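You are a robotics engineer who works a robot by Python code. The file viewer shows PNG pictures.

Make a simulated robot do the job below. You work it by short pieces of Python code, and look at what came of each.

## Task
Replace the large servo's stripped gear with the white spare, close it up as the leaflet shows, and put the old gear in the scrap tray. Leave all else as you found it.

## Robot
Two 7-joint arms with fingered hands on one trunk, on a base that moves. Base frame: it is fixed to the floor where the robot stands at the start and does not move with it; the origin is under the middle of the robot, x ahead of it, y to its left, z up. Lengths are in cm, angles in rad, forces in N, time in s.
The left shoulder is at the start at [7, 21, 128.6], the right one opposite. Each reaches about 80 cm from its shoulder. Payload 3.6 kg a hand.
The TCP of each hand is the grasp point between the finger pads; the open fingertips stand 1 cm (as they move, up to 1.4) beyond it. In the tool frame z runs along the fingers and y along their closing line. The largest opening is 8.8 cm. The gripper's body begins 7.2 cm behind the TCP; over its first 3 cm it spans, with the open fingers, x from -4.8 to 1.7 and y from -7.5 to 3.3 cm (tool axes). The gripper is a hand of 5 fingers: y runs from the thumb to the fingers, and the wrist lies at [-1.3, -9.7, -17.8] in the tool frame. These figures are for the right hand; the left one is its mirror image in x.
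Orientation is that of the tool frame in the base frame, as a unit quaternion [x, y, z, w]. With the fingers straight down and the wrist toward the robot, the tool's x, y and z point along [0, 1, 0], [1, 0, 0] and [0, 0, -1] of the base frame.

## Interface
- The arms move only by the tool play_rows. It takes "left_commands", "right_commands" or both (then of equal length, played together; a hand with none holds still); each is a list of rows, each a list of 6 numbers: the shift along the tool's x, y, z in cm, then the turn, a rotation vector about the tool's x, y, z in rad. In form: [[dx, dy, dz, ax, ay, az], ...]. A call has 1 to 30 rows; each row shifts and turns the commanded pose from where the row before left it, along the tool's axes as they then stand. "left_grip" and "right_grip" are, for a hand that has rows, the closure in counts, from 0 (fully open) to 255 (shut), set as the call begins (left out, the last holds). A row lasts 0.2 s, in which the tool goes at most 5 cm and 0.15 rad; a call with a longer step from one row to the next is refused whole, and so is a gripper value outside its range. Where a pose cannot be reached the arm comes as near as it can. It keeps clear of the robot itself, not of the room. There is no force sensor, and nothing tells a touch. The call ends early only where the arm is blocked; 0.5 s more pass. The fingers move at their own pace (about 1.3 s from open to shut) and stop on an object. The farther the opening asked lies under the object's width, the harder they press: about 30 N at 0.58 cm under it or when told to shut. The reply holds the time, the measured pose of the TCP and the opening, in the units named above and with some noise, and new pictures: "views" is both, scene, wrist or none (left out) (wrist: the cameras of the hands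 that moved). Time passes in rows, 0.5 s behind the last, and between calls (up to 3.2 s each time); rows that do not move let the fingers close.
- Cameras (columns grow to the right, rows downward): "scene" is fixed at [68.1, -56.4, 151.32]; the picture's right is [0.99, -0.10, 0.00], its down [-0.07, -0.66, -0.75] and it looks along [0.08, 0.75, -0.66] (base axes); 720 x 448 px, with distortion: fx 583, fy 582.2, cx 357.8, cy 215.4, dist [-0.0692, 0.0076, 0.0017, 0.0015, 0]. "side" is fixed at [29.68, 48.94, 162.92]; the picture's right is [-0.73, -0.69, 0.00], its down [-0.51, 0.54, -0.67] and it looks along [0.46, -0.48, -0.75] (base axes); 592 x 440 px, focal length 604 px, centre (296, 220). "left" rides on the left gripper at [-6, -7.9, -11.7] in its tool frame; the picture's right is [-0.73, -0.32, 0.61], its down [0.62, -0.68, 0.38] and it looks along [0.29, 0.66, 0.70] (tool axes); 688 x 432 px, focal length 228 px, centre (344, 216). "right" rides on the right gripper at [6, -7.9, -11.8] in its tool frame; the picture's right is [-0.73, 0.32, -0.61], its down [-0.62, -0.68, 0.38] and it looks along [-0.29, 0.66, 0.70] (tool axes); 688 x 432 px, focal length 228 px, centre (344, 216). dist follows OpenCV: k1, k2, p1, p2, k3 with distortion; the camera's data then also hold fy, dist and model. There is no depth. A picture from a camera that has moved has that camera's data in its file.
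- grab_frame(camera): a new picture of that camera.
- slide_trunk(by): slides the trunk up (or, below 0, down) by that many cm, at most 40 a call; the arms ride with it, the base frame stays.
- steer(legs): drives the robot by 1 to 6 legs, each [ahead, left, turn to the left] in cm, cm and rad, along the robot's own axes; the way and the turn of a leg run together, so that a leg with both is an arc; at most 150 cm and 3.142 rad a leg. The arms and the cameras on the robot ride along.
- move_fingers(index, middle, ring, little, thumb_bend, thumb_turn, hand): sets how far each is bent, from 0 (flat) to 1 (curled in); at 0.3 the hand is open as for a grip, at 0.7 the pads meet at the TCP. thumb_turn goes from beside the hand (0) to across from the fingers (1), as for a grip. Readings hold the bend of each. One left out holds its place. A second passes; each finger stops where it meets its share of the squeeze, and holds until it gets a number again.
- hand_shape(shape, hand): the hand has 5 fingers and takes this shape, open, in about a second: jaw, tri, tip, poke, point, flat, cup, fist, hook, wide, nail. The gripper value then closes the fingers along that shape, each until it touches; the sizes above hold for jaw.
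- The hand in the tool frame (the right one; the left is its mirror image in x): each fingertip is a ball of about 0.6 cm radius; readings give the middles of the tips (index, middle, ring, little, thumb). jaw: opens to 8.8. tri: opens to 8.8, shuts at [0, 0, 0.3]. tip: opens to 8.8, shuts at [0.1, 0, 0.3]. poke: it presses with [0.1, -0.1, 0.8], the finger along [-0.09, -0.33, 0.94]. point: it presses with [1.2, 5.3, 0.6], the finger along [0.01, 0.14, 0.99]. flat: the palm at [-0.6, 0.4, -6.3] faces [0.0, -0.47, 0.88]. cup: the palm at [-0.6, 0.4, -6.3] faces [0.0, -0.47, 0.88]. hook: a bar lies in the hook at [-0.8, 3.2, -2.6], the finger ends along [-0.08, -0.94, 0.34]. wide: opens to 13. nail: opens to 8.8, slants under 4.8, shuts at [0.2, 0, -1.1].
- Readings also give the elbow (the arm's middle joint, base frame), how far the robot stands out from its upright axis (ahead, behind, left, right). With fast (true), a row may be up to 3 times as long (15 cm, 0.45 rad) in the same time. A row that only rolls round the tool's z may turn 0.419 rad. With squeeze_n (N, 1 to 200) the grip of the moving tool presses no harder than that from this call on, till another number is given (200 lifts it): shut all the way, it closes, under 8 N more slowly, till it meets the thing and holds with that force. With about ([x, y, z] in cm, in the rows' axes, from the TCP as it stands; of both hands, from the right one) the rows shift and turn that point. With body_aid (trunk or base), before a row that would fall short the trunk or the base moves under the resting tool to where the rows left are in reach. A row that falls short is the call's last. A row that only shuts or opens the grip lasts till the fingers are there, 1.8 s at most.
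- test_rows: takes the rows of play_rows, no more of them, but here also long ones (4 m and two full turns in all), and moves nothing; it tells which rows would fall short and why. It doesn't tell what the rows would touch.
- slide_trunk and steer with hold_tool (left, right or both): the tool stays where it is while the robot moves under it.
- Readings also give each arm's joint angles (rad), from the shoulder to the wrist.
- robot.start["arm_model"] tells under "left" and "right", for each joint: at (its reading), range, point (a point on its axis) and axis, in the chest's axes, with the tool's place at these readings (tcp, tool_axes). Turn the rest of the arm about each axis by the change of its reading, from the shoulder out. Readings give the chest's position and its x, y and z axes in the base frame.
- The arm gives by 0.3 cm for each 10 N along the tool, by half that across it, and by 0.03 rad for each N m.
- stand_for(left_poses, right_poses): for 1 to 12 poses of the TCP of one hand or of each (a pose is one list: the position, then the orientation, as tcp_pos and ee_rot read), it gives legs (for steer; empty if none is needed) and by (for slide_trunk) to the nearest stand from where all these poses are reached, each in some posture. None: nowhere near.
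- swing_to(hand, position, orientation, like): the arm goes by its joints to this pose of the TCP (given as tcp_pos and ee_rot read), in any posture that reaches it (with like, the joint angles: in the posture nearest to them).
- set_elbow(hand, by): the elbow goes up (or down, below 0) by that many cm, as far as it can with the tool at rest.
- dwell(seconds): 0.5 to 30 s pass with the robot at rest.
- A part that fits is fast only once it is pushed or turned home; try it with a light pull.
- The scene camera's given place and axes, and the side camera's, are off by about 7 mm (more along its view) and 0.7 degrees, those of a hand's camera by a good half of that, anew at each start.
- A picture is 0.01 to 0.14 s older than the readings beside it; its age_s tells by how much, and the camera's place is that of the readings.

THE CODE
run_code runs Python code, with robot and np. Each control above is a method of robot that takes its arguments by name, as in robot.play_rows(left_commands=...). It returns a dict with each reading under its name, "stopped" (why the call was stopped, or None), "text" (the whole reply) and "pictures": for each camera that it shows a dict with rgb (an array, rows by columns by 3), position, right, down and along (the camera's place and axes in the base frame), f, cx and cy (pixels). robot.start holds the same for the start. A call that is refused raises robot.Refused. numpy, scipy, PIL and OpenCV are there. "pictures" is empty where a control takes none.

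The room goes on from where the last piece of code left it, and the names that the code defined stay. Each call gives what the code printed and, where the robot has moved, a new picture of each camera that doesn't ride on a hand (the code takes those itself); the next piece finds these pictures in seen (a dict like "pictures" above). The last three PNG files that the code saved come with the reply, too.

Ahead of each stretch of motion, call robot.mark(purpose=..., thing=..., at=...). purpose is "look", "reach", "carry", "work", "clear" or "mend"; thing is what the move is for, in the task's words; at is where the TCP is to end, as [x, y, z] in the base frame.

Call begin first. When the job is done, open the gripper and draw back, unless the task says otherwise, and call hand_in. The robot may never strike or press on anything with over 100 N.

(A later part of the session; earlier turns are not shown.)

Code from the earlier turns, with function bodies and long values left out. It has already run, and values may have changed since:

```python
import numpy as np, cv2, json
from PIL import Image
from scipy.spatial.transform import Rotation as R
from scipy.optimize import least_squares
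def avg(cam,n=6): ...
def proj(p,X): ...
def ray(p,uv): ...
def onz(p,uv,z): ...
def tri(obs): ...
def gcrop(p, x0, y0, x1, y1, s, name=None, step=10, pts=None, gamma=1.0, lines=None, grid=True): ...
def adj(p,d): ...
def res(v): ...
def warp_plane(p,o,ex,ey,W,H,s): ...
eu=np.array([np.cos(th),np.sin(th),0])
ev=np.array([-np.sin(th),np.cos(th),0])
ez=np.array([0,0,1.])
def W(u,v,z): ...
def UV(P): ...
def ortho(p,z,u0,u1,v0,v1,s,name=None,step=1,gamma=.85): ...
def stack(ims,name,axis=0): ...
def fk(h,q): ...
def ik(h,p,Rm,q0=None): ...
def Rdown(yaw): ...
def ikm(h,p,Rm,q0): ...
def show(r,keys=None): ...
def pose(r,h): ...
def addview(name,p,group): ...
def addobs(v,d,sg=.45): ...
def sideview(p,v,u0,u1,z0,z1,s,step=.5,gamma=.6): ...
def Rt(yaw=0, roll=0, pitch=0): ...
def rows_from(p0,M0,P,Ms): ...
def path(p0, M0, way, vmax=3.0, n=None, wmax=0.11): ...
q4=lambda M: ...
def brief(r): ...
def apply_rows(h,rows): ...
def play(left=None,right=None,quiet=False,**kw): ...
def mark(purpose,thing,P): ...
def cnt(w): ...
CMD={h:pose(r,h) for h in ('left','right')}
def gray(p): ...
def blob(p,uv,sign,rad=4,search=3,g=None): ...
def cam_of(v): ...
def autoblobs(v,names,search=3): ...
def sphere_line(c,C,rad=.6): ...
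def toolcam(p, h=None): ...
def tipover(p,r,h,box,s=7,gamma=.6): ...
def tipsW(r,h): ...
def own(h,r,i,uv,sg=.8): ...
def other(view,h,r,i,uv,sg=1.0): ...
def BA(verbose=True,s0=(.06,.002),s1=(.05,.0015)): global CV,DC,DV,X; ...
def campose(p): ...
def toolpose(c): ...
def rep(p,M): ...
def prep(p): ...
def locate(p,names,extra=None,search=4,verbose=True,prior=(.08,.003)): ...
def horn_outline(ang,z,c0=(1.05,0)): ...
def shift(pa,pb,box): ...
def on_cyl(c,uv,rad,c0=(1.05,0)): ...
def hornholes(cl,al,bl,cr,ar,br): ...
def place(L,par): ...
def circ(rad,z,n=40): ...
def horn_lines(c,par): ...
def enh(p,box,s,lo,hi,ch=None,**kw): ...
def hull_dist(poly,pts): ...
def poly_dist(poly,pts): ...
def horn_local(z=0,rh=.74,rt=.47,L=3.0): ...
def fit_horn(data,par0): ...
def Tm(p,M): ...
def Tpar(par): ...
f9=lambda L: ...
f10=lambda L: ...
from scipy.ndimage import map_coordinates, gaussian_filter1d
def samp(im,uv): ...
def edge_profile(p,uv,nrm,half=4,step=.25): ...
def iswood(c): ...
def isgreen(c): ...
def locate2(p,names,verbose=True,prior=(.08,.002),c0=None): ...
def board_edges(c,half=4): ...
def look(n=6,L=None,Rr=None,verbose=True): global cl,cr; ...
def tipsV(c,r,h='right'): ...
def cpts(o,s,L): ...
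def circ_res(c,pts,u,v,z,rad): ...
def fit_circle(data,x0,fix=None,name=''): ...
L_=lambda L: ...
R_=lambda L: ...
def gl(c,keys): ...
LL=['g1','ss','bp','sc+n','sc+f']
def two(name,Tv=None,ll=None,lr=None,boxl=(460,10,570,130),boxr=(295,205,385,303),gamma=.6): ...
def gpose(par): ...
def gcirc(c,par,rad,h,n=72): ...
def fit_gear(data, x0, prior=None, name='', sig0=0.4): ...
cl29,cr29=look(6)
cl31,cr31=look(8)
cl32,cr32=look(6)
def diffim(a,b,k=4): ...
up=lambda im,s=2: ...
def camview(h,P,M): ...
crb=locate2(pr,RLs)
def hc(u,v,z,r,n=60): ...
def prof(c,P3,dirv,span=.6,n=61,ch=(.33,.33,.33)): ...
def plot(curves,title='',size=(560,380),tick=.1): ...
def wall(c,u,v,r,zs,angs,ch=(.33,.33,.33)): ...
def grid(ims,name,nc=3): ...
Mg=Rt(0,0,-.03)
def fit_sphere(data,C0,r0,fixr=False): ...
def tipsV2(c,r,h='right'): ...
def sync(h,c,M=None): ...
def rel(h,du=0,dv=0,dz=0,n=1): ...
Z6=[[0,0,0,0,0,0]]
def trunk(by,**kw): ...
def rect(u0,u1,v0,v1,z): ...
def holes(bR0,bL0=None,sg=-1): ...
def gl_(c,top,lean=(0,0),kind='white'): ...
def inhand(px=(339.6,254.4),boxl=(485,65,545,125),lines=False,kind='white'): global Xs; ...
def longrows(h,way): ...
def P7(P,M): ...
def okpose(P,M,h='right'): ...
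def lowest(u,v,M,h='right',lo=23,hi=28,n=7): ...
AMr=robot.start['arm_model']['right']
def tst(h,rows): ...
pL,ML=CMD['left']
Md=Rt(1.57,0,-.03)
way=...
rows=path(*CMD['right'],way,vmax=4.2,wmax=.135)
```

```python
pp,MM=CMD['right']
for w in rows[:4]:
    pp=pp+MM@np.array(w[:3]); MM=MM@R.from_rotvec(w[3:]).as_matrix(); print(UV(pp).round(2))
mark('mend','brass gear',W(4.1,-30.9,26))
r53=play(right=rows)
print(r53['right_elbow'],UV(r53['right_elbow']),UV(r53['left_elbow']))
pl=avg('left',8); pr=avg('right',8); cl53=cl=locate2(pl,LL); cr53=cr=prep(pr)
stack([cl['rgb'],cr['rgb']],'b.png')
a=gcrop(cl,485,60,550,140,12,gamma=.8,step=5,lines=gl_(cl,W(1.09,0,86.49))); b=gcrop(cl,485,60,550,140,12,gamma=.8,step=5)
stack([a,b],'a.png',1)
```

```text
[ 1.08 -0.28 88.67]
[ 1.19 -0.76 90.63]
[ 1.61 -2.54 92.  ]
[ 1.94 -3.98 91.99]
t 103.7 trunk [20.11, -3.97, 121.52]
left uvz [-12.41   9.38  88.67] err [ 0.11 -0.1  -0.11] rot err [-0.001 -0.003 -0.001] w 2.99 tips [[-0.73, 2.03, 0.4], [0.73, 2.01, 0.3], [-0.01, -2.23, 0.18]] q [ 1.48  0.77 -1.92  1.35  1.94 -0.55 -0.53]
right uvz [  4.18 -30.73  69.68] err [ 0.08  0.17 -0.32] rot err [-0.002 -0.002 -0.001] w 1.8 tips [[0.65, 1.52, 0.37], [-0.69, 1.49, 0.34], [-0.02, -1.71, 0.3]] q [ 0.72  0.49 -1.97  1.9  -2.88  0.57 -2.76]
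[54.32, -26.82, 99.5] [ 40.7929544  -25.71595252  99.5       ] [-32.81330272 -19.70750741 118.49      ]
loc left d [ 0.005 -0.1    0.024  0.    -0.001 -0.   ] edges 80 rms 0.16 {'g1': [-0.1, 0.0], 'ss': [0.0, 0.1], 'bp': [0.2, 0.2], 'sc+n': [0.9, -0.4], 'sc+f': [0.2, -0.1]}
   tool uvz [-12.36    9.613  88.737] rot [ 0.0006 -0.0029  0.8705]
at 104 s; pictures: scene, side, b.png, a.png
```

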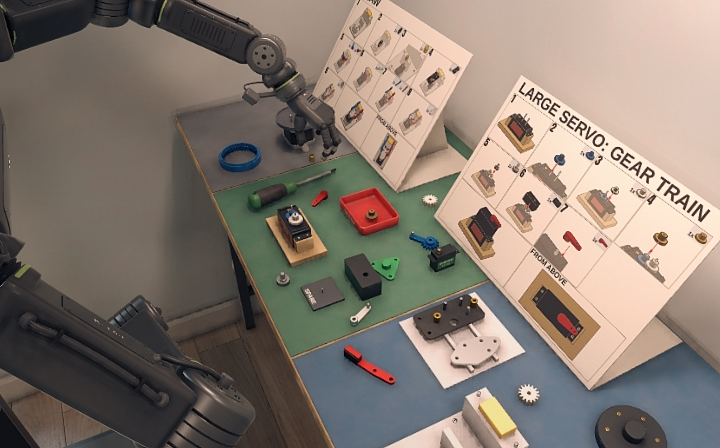

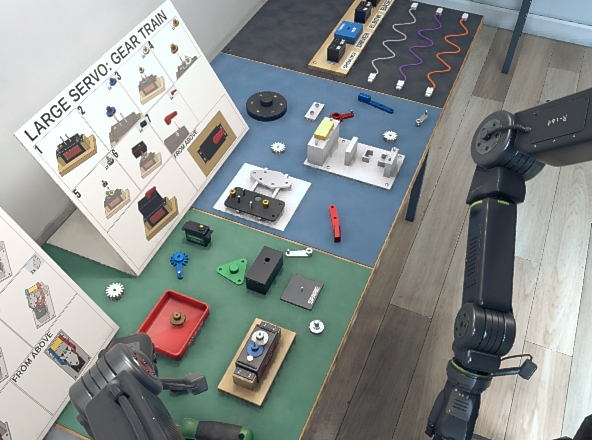

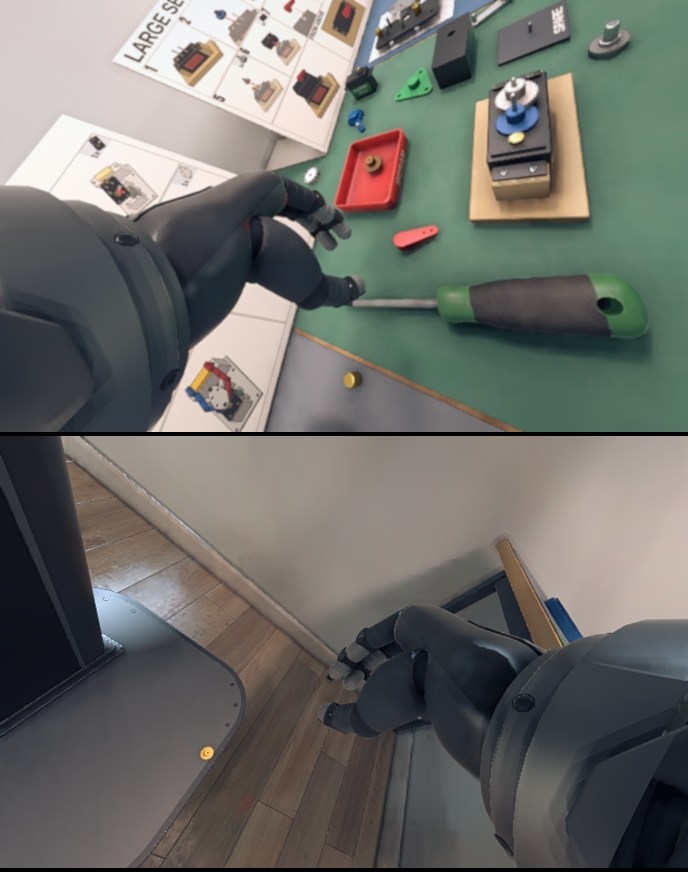

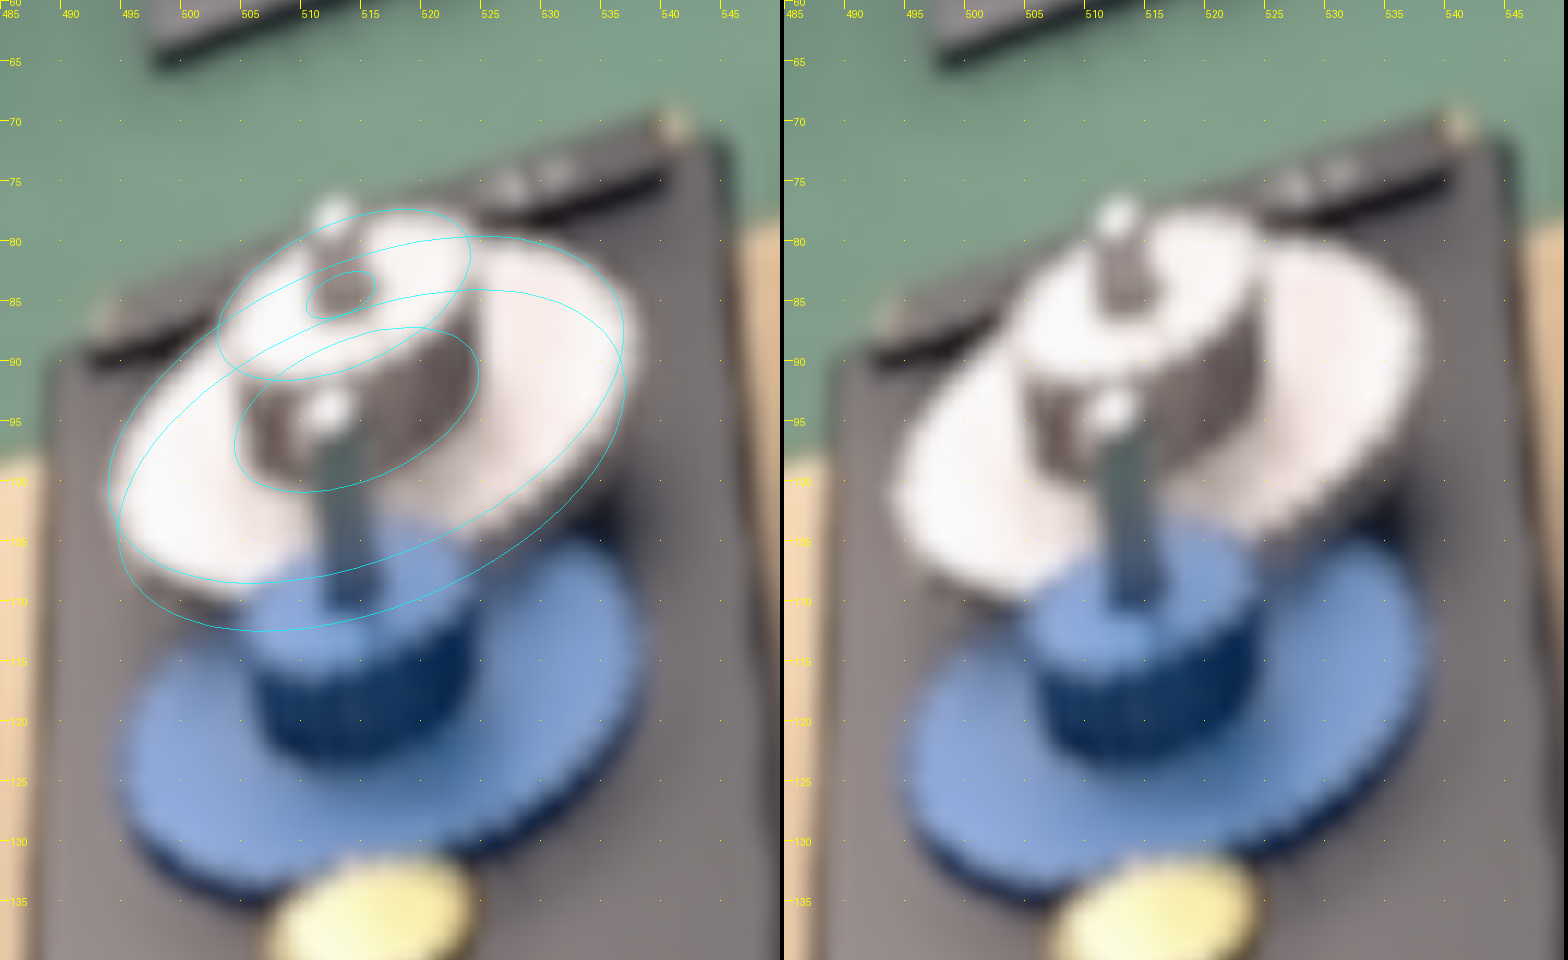

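```python
r54=trunk(-22,hold_tool='left')
print(UV(r54['right_elbow']).round(1),UV(r54['left_elbow']).round(1),r54['stands out'])
pr=avg('right',8); cr54=cr=prep(pr); Image.fromarray(cr['rgb']).save('a.png')
```

```text
t 107.5 trunk [19.95, -3.96, 99.81]
left uvz [-12.48   9.51  88.8 ] err [0.04 0.03 0.02] rot err [-0.002 -0.001 -0.001] w 2.99 tips [[-0.73, 2.03, 0.4], [0.73, 2.01, 0.3], [-0.01, -2.23, 0.18]] q [ 1.89  0.84 -1.84  1.45  2.   -0.95 -0.36]
right uvz [  4.26 -30.93  47.75] err [ 0.16 -0.03 -0.25] rot err [-0.002 -0.002 -0.001] w 1.8 tips [[0.65, 1.52, 0.37], [-0.69, 1.49, 0.34], [-0.02, -1.71, 0.3]] q [ 0.7   0.49 -1.96  1.89 -2.87  0.57 -2.78]
[ 41.  -25.9  77.5] [-34.1 -22.1 106.3] [65.3, 26.7, 49.2, 39.9]
at 107 s; pictures: scene, side, a.png
```

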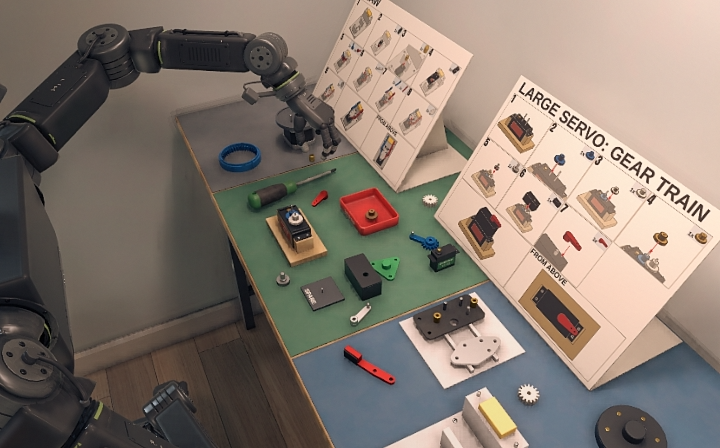

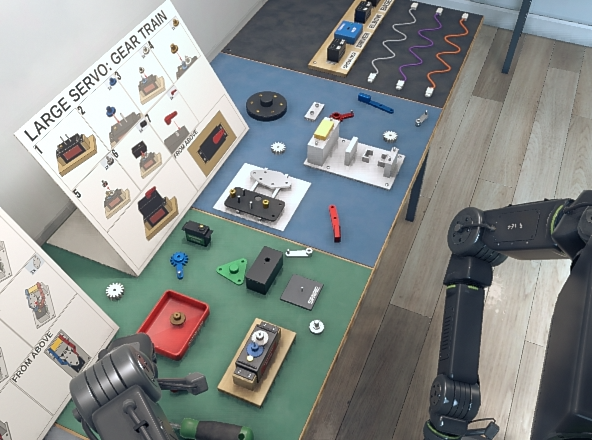

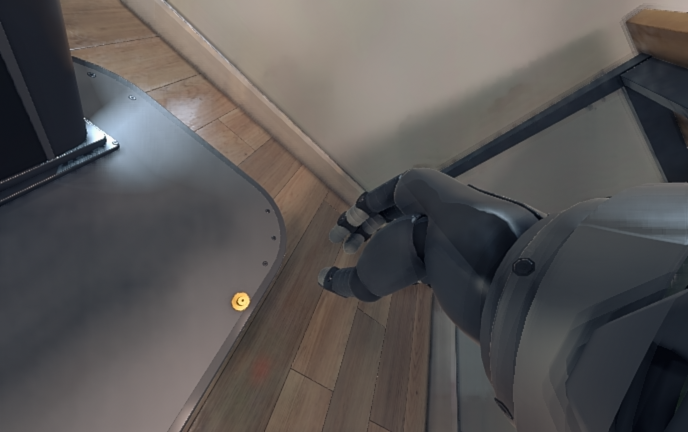

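```python
def brasspx(c,near=None):
    im=c['rgbf']; m=((im[...,0]-im[...,2])>70)&(im[...,0]>140)&(im[...,1]>100)
    n,lab,st,cen=cv2.connectedComponentsWithStats(m.astype(np.uint8))
    k=1+np.argmin(np.linalg.norm(cen[1:]-near,axis=1)+1000*(st[1:,4]<15)); return cen[k],st[k,4]
b53=brasspx(cr53,(207,317)); b54=brasspx(cr54,(240,301)); bb=brasspx(crb,(89,416)); print(b53,b54,bb)
Xb,e=tri([(cr53,b53[0]),(cr54,b54[0]),(crb,bb[0])]); print(UV(Xb).round(2),e)
r55=trunk(-18,hold_tool='left')
print(UV(r55['right_elbow']).round(1),UV(r55['left_elbow']).round(1),r55['stands out'])
pr=avg('right',12); cr55=cr=prep(pr); Image.fromarray(cr['rgb']).save('a.png')
gcrop(cr,280,225,370,305,11,'b.png',gamma=.7,step=5)
```

```text
(array([206.45323741, 316.71942446]), np.int32(139)) (array([240.23346304, 301.07392996]), np.int32(257)) (array([ 89.3697479 , 416.00840336]), np.int32(119))
[  3.95 -30.88  24.76] [ 0.6  0.  -0.4 -0.4  0.5  0.3]
t 110.6 trunk [20.05, -4.2, 81.64]
left uvz [-12.47   9.52  88.79] err [0.05 0.03 0.01] rot err [ 0.002 -0.003 -0.001] w 2.99 tips [[-0.73, 2.03, 0.4], [0.73, 2.01, 0.3], [-0.01, -2.23, 0.18]] q [ 2.13  0.66 -1.73  1.09  2.14 -1.35 -0.4 ]
right uvz [  4.28 -30.98  29.82] err [ 0.18 -0.08 -0.18] rot err [-0.002 -0.002 -0.001] w 1.8 tips [[0.65, 1.52, 0.37], [-0.69, 1.49, 0.34], [-0.02, -1.71, 0.3]] q [ 0.71  0.49 -1.96  1.9  -2.87  0.58 -2.78]
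[ 40.8 -25.7  59.6] [-30.1 -21.5  95.3] [65.3, 26.7, 44.2, 39.9]
at 111 s; pictures: scene, side, a.png, b.png
```

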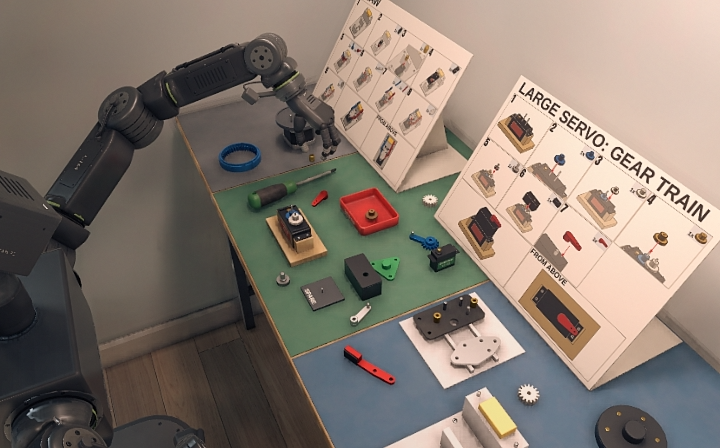

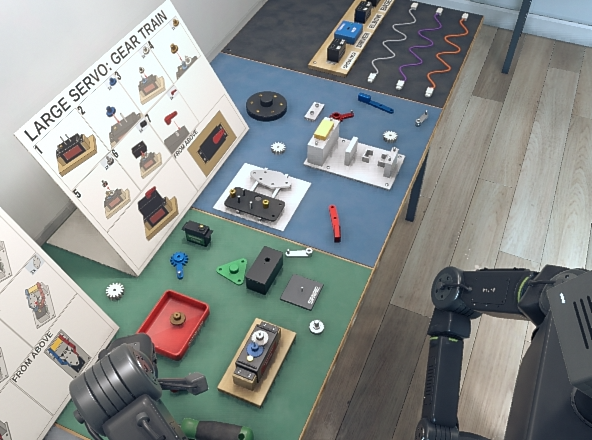

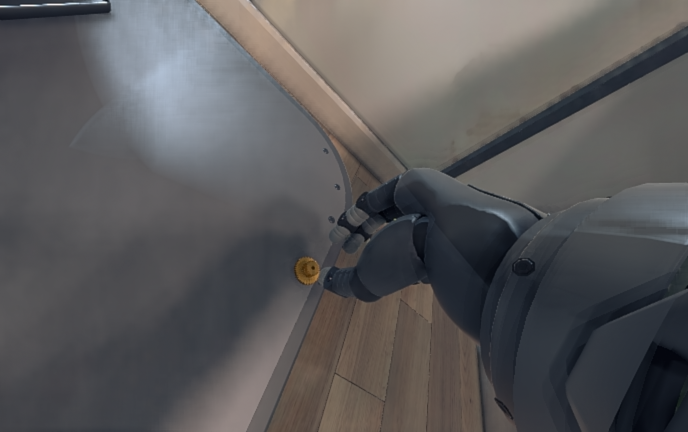

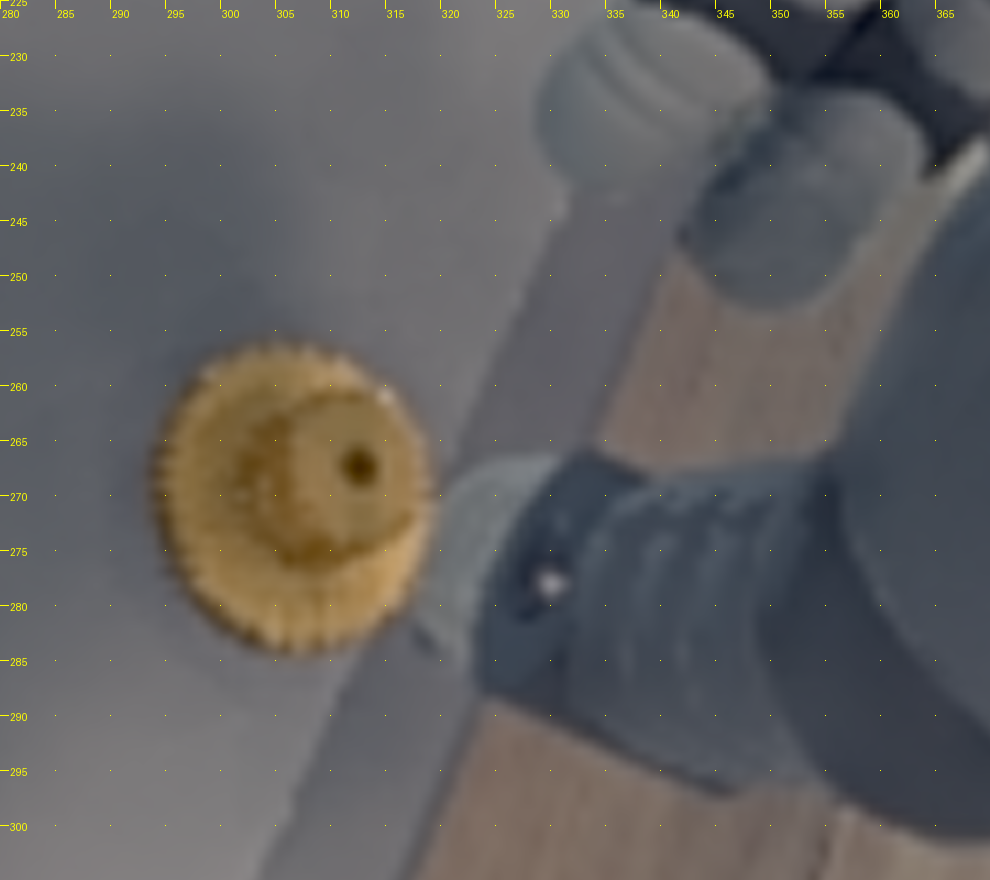

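```python
h55=blob(cr55,(312.5,267.3),-1,search=2)[0]
stack([gcrop(cr53,195,305,219,329,25,gamma=.8,step=5),gcrop(cr54,228,289,252,313,25,gamma=.8,step=5)],'a.png',1)
h54=blob(cr54,(242,300.3),-1,search=2)[0]; h53=blob(cr53,(207,316.5),-1,search=2)[0]; hb=blob(crb,(88.5,417),-1,search=1)[0]
print(h53,h54,h55,hb)
for obs in ([(cr53,h53),(cr54,h54),(cr55,h55)],[(cr54,h54),(cr55,h55)],[(cr53,h53),(cr54,h54),(cr55,h55),(crb,hb)]):
    Xb,e=tri(obs); p,M=toolpose(cr55); print(UV(Xb).round(2),e,'tool',(M.T@(Xb-p)).round(2))
print(rep(*toolpose(cr55)))
gcrop(cr55,285,248,330,293,20,'b.png',gamma=.7,step=5,lines=gl_(cr55,Xb,kind='brass'))
CMD['right']=(pose(r55,'right')[0],Md)
for z in (26.2,26.0,25.8,25.6,25.4):
    print(z,tst('right',longrows('right',[(W(4.2,-30.9,27),Md),(W(4.2,-30.9,z),Md)])))
```

```text
[207.47810086 316.28833224] [242.32346611 299.97199429] [312.68512743 267.42513501] [ 88.55236978 416.84864807]
[  4.13 -30.91  26.29] [ 0.3  0.5  0.   0.2 -0.1 -0.3] tool [0.04 0.01 3.57]
[  4.12 -30.89  26.26] [ 0.1  0.3 -0.1 -0.2] tool [0.02 0.01 3.6 ]
[  4.01 -30.84  26.04] [ 0.8  0.2  0.4 -0.1 -0.5 -0.3  0.8  0.8] tool [-0.03  0.12  3.83]
uvz [  4.255 -30.872  29.858] rot [-0.0262  0.0247 -1.5727]
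26.2 every row is in reach
26.0 every row is in reach
25.8 right hand would fall short: row 2 (row 2: the arm would meet the robot's body; short by 0.5 cm and 0.0 rad; no clear posture reaches the last pose from here; it does with the base -10.0 cm ahead and 0.0 to the left; with body_aid the robot looks for a place from which the rows are in reach)
25.6 right hand would fall short: row 2 (row 2: the arm would meet the robot's body; short by 0.6 cm and 0.0 rad; no clear posture reaches the last pose from here; it does with the base -10.0 cm ahead and 0.0 to the left; with body_aid the robot looks for a place from which the rows are in reach)
25.4 right hand would fall short: row 2 (row 2: the arm would meet the robot's body; short by 0.8 cm and 0.0 rad; no clear posture reaches the last pose from here; it does with the base -10.0 cm ahead and 0.0 to the left; with body_aid the robot looks for a place from which the rows are in reach)
at 111 s; pictures: scene, side, a.png, b.png
```

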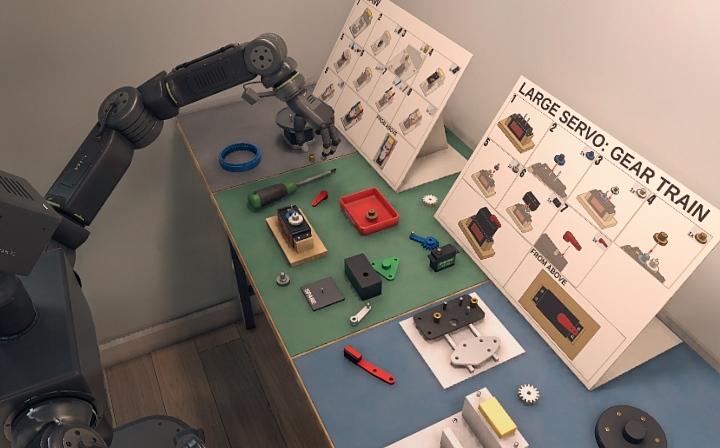

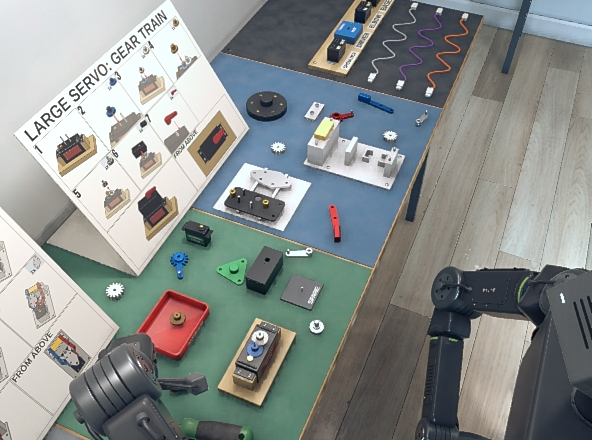

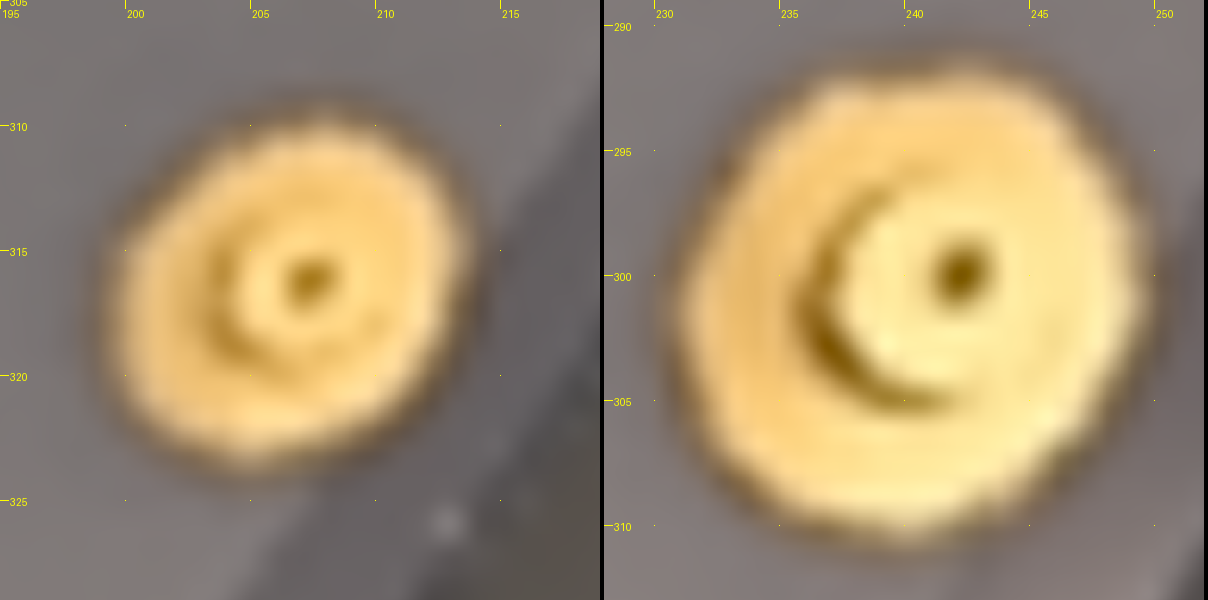

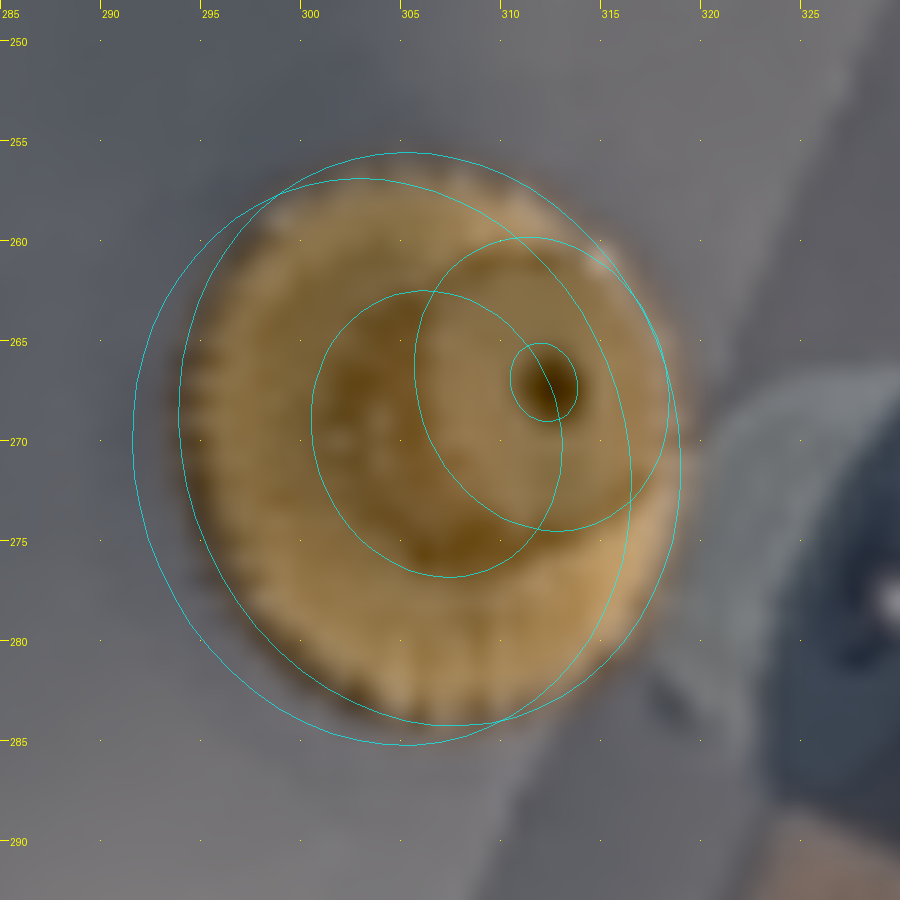

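```python
ims=[]
for c in (cr29,cr31,cr32):
    q=proj(c,W(-.606,0,86.5))[0]; ims.append(gcrop(c,q[0]-20,q[1]-22,q[0]+20,q[1]+22,15,gamma=.7,step=5,lines=gl_(c,W(-.606,0,87.16),kind='brass')))
stack(ims,'a.png',1)
sc55=[(325.8,150.7),(337.2,187.3),(331.3,219)]; sc54=[(267.5,210.5),(274.3,237.8),(264.5,263)]; sc53=[(232,248),(235,269),(226.5,289)]
stack([gcrop(cr55,310,140,360,230,8,gamma=.7),gcrop(cr54,250,195,290,275,9,gamma=.7),gcrop(cr53,215,238,250,300,11.5,gamma=.7)],'b.png',1)
```

```text
at 111 s; pictures: a.png, b.png
```

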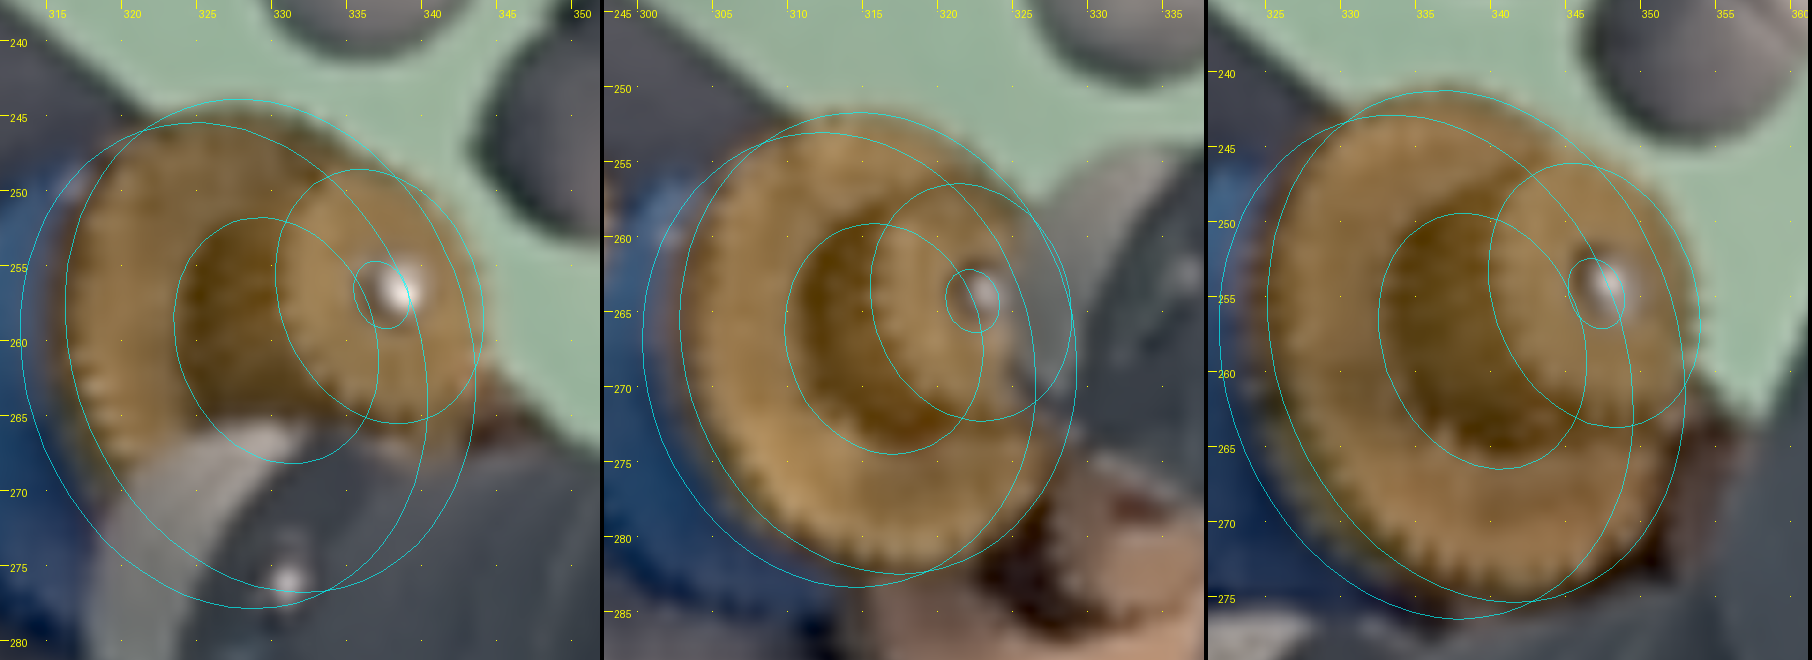

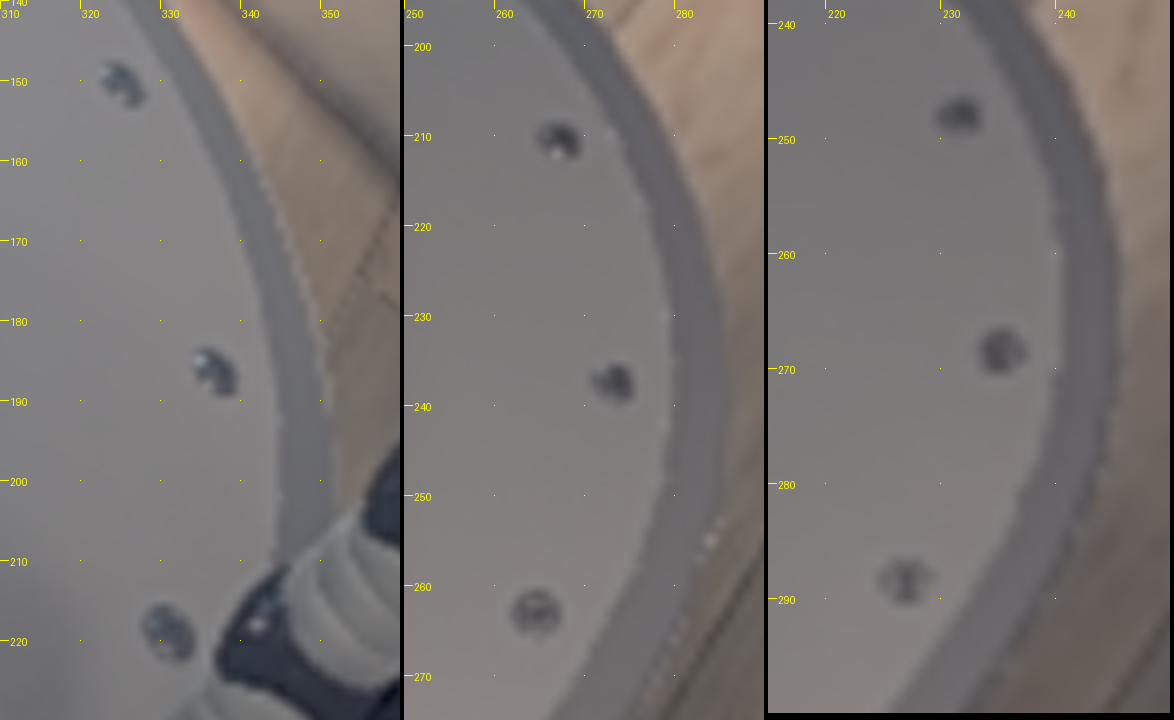

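```python
SCR={'55':[(325.3,150.5),(336.9,186.5),(331.0,219.0)],'54':[(267.2,210.5),(273.3,237.6),(264.7,263.1)],'53':[(231.6,248.0),(235.3,268.5),(227.0,288.5)]}
camsD=[cr53,cr54,cr55]; obsD=[SCR['53']+[h53],SCR['54']+[h54],SCR['55']+[h55]]
X0_=np.array([tri([(c,np.array(o[k])) for c,o in zip(camsD,obsD)])[0] for k in range(4)]); print([UV(x).round(2) for x in X0_])
def fD(x):
    Xs_=x[:12].reshape(4,3); out=[]
    for i,(c,o) in enumerate(zip(camsD,obsD)):
        d=x[12+6*i:18+6*i]; out+= [((proj(adj(c,d),Xs_)-np.array(o))/.2).ravel(), d[:3]/.07, d[3:]/.002]
    out.append((Xs_[:3,2]-Xs_[:3,2].mean())/.03)
    return np.concatenate(out)
s=least_squares(fD,np.r_[X0_.ravel(),np.zeros(18)],x_scale=[1]*12+([.1]*3+[.003]*3)*3)
Xs_=s.x[:12].reshape(4,3); C_=np.linalg.inv(s.jac.T@s.jac); print([UV(x).round(2) for x in Xs_],np.sqrt(np.diag(C_))[:12].round(2),(s.fun**2).sum())
c55=adj(cr55,s.x[24:30]); p,M=toolpose(c55); print(rep(p,M),'tool',(M.T@(Xs_[3]-p)).round(3))
# range by size: warp the reference (gear on pin) onto the disc-top plane and compare radial profiles
def radprof(c,C,angs,rs=np.linspace(.8,1.6,41)):
    g=c['rgbf'][...,0]-c['rgbf'][...,2]; out=[]
    for r_ in rs:
        uv=proj(c,C+r_*(np.outer(np.cos(angs),eu)+np.outer(np.sin(angs),ev))); out.append(map_coordinates(g,[uv[:,1],uv[:,0]],order=3).mean())
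    return rs,np.array(out)
def halfpt(pr_):
    rs,v=pr_; m=(v[5:10].mean()+v[-6:].mean())/2; i=np.where((v[:-1]>m)&(v[1:]<=m))[0][-1]; return rs[i]+(v[i]-m)/(v[i]-v[i+1])*(rs[1]-rs[0])
for nm,c,C in [('31',cr31,W(-.606,0,86.32)),('32',cr32,W(-.606,0,86.32))]+[('deck %.1f'%z,cr55,onz(cr55,h55,z)-.84*ez) for z in (25.4,25.8,26.2)]:
    d=UV(c['position'])-UV(C); az=np.arctan2(d[1],d[0])
    a_=[halfpt(radprof(c,C,az+k+np.linspace(-.2,.2,15))) for k in (np.pi/2+.1,-np.pi/2-.1,0)]; print(nm,np.round(a_,3),round((a_[0]+a_[1])/2,3))
```

```text
[array([-10.52, -35.58,  24.79]), array([ -6.96, -32.04,  24.81]), array([ -2.38, -30.9 ,  24.92]), array([  4.13, -30.91,  26.29])]
[array([-10.68, -35.59,  24.62]), array([ -7.12, -32.02,  24.62]), array([ -2.57, -30.85,  24.63]), array([  3.98, -30.83,  25.92])] [0.08 0.15 0.18 0.06 0.14 0.18 0.06 0.12 0.18 0.06 0.11 0.22] 6.022430762120888
uvz [  4.282 -30.946  29.842] rot [-0.0252  0.025  -1.574 ] tool [-0.119  0.179  3.929]
31 [1.147 1.195 1.22 ] 1.171
32 [1.176 1.193 1.301] 1.185
deck 25.4 [1.182 1.203 1.255] 1.192
deck 25.8 [1.156 1.177 1.212] 1.167
deck 26.2 [1.131 1.151 1.17 ] 1.141
at 111 s; pictures: none, as the robot has not moved
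```

```python
Xg=onz(c55,h55,25.75); p,M=toolpose(c55)
print(UV(Xg).round(3),rep(p,M), R.from_matrix(Md.T@M).as_rotvec())
ptar=Xg-M@np.array([.02,.29,.19])+.7*ez
d=UV(ptar)-UV(p); print(d)
mark('mend','brass gear',ptar-.7*ez)
rows=rel('right',*(d*.3))+rel('right',*(d*.35))+rel('right',*(d*.25))+rel('right',*(d*.1))
print(tst('right',rows))
r56=play(right=rows)
pr=avg('right',16); cr56=cr=prep(pr); Image.fromarray(cr['rgb']).save('a.png')
gcrop(cr,300,225,370,290,14,'b.png',gamma=.7,step=5)
```

```text
[  3.881 -30.761  25.75 ] uvz [  4.282 -30.946  29.842] rot [-0.0252  0.025  -1.574 ] [-0.00194913 -0.00005412 -0.00410146]
[-0.1055143   0.20665281 -3.21131448]
every row is in reach
t 111.8 trunk [20.04, -4.2, 81.6]
left uvz [-12.46   9.52  88.77] err [ 0.06  0.03 -0.01] rot err [-0.002 -0.001 -0.001] w 2.99 tips [[-0.73, 2.03, 0.4], [0.73, 2.01, 0.3], [-0.01, -2.23, 0.18]] q [ 2.13  0.66 -1.73  1.09  2.14 -1.35 -0.4 ]
right uvz [  4.05 -30.8   26.51] err [-0.13 -0.03 -0.1 ] rot err [-0.002 -0.002 -0.001] w 1.8 tips [[0.65, 1.52, 0.37], [-0.69, 1.49, 0.34], [-0.02, -1.71, 0.3]] q [ 0.65  0.46 -1.95  1.76 -2.87  0.49 -2.82]
at 112 s; pictures: scene, side, a.png, b.png
```

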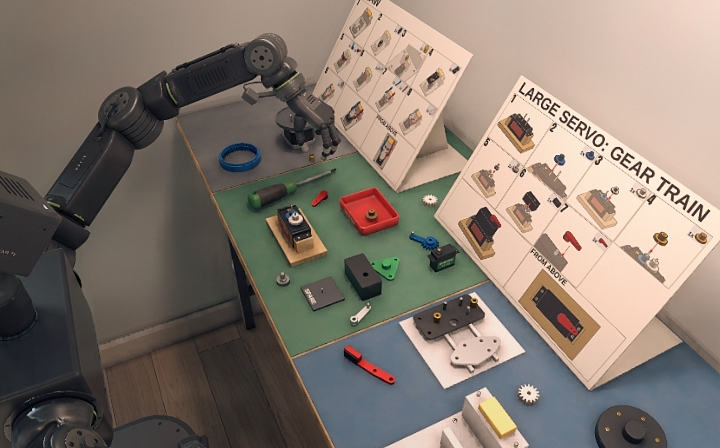

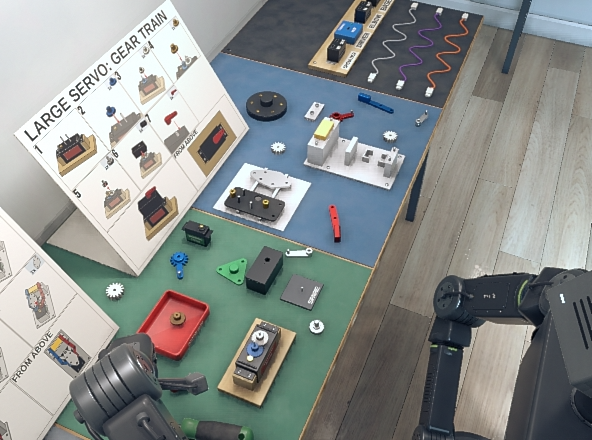

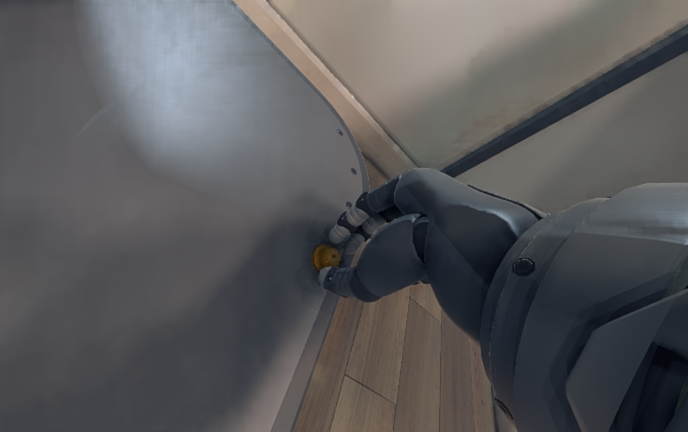

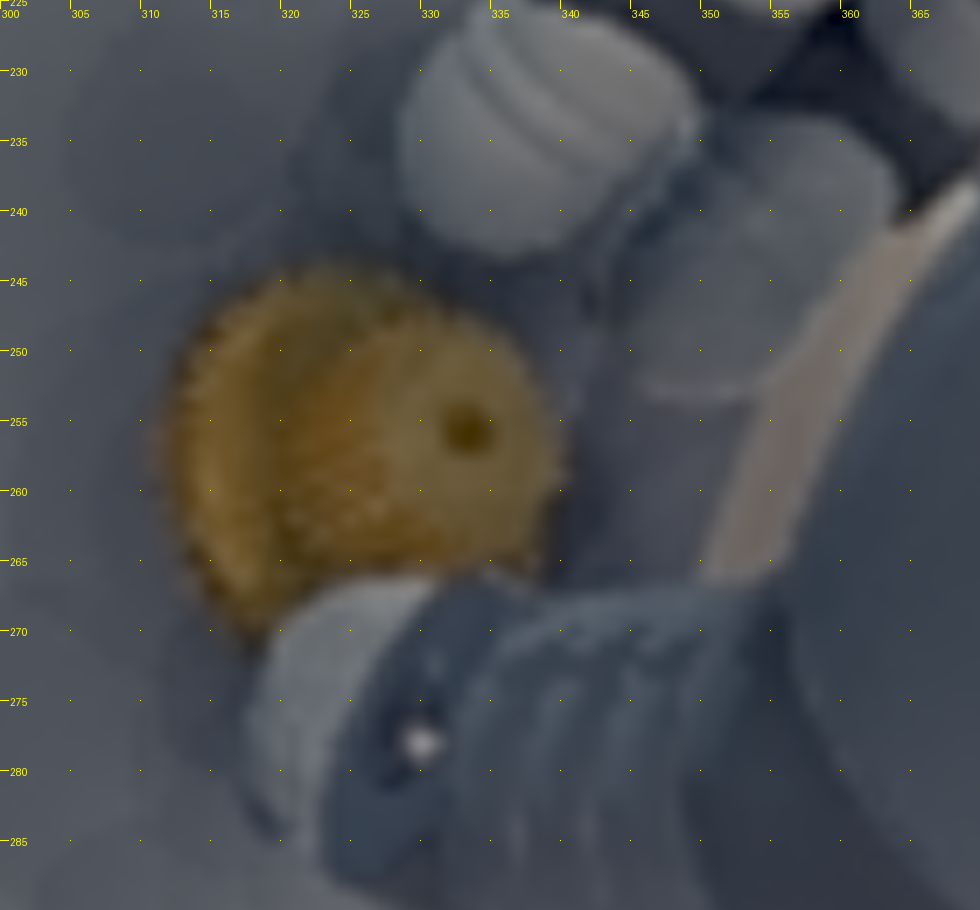

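```python
h56=blob(cr56,(333.3,255.8),-1,search=2)[0]; print(h56)
gcrop(cr56,325,120,370,215,10,'a.png',gamma=.7,step=5)
def dark_centroid(c,q,rad=5):
    g=gray(c); x0,y0=int(round(q[0])),int(round(q[1])); yy,xx=np.mgrid[y0-rad:y0+rad+1,x0-rad:x0+rad+1]; w=g[yy,xx]; rr=np.hypot(xx-q[0],yy-q[1])
    bg=np.median(w[(rr>rad-1)&(rr<=rad+.5)]); d=np.abs(w-bg)/bg; d=np.clip(d/.2,0,1)*(rr<rad-.5); d[d<.3]=0; return np.array([(xx*d).sum(),(yy*d).sum()])/d.sum()
for z in (25.4,25.6,25.8,26.0):
    C=onz(cr56,h56,z)-.84*ez; d=UV(cr56['position'])-UV(C); az=np.arctan2(d[1],d[0])
    print(z,[round(halfpt(radprof(cr56,C,az+k+np.linspace(-.2,.2,15))),3) for k in (-np.pi/2-.1,-.8,0,np.pi)], (toolpose(cr56)[1].T@(C+.84*ez-toolpose(cr56)[0])).round(3))
for nm,c in (('31',cr31),('32',cr32),('29',cr29)):
    C=W(-.606,0,86.32); d=UV(c['position'])-UV(C); az=np.arctan2(d[1],d[0]); print(nm,[round(halfpt(radprof(c,C,az+k+np.linspace(-.2,.2,15))),3) for k in (-np.pi/2-.1,-.8,0)])
```

```text
[333.3500993  255.79437052]
25.4 [np.float64(1.191), np.float64(1.291), np.float64(1.326), np.float64(1.303)] [-0.095  0.453  1.128]
25.6 [np.float64(1.175), np.float64(1.265), np.float64(1.296), np.float64(1.296)] [-0.     0.319  0.924]
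25.8 [np.float64(1.159), np.float64(1.24), np.float64(1.266), np.float64(1.289)] [0.095 0.185 0.719]
26.0 [np.float64(1.143), np.float64(1.214), np.float64(1.236), np.float64(1.281)] [0.19  0.051 0.515]
31 [np.float64(1.195), np.float64(1.216), np.float64(1.22)]
32 [np.float64(1.193), np.float64(1.271), np.float64(1.301)]
29 [np.float64(1.149), np.float64(1.24), np.float64(1.284)]
at 112 s; pictures: a.png
```

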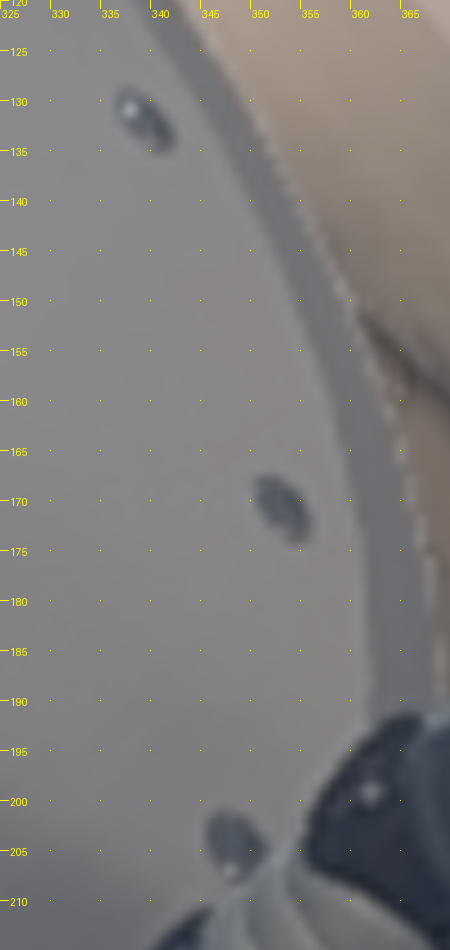

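```python
SCR['56']=[(339.6,132.0),(353.2,170.8),(348.7,204.5)]
camsD=[cr53,cr54,cr55,cr56]; obsD=[SCR['53']+[h53],SCR['54']+[h54],SCR['55']+[h55],SCR['56']+[h56]]
def fD(x,size=None):
    Xs_=x[:12].reshape(4,3); out=[]; common=x[12:18]
    for i,(c,o) in enumerate(zip(camsD,obsD)):
        d=x[18+6*i:24+6*i]; out+= [((proj(adj(c,d+common),Xs_)-np.array(o))/np.array([.25,.25,.25,.12])[:,None]).ravel(), d[:3]/.06, d[3:]/.0015]
    out+=[(Xs_[:3,2]-Xs_[:3,2].mean())/.03,common[:3]/.05,common[3:]/.0015]
    return np.concatenate(out)
s=least_squares(fD,np.r_[Xs_.ravel(),np.zeros(30)],x_scale=[1]*12+([.1]*3+[.003]*3)*5)
Xs_=s.x[:12].reshape(4,3); C_=np.linalg.inv(s.jac.T@s.jac); print([UV(x).round(2) for x in Xs_],np.sqrt(np.diag(C_))[:12].round(2),(s.fun**2).sum())
c56=adj(cr56,s.x[36:42]+s.x[12:18]); p,M=toolpose(c56); print(rep(p,M),'tool',(M.T@(Xs_[3]-p)).round(3))
for dz in (-.5,-.6,-.7,-.75,-.8,-.85,-.9): print(dz,tst('right',rel('right',0,0,dz/3,3))[:120])
```

```text
[array([-10.71, -35.61,  24.57]), array([ -7.14, -32.04,  24.56]), array([ -2.6 , -30.87,  24.57]), array([  3.95, -30.82,  25.81])] [0.09 0.13 0.12 0.08 0.13 0.12 0.08 0.11 0.12 0.08 0.11 0.14] 11.766366523532628
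uvz [  4.186 -30.748  26.555] rot [-0.0277  0.0214 -1.5732] tool [0.078 0.211 0.754]
-0.5 every row is in reach
-0.6 every row is in reach
-0.7 every row is in reach
-0.75 every row is in reach
-0.8 every row is in reach
-0.85 every row is in reach
-0.9 every row is in reach
at 112 s; pictures: scene, side
```

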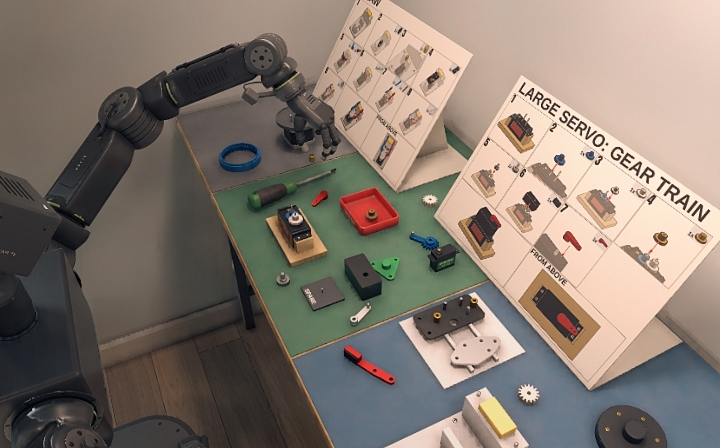

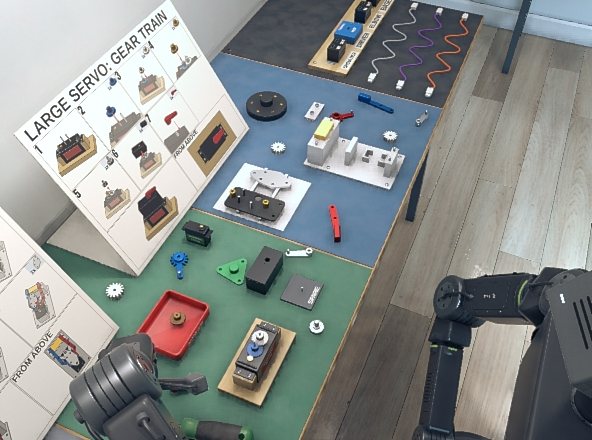

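```python
r57=play(right=rel('right',0,0,-.42)+rel('right',0,0,-.22),quiet=True)
pr=avg('right',10); cr57=cr=prep(pr); h57=blob(cr57,(338.5,253.3),-1,search=3)[0]; print(h57,UV(r57['right_tcp_pos']).round(2),r57['stopped'])
p,M=toolpose(cr57)
for z in (.05,.19,.33):
    d=M.T@ray(cr57,h57); o=M.T@(cr57['position']-p); print((o+d*(z-o[2])/d[2]).round(3))
gcrop(cr,300,225,370,290,14,'b.png',gamma=.7,step=5)
```

```text
[336.78497797 254.23396417] [  4.29 -30.76  26.16] None
[0.215 0.019 0.05 ]
[0.148 0.114 0.19 ]
[0.08  0.208 0.33 ]
at 113 s; pictures: scene, side, b.png
```

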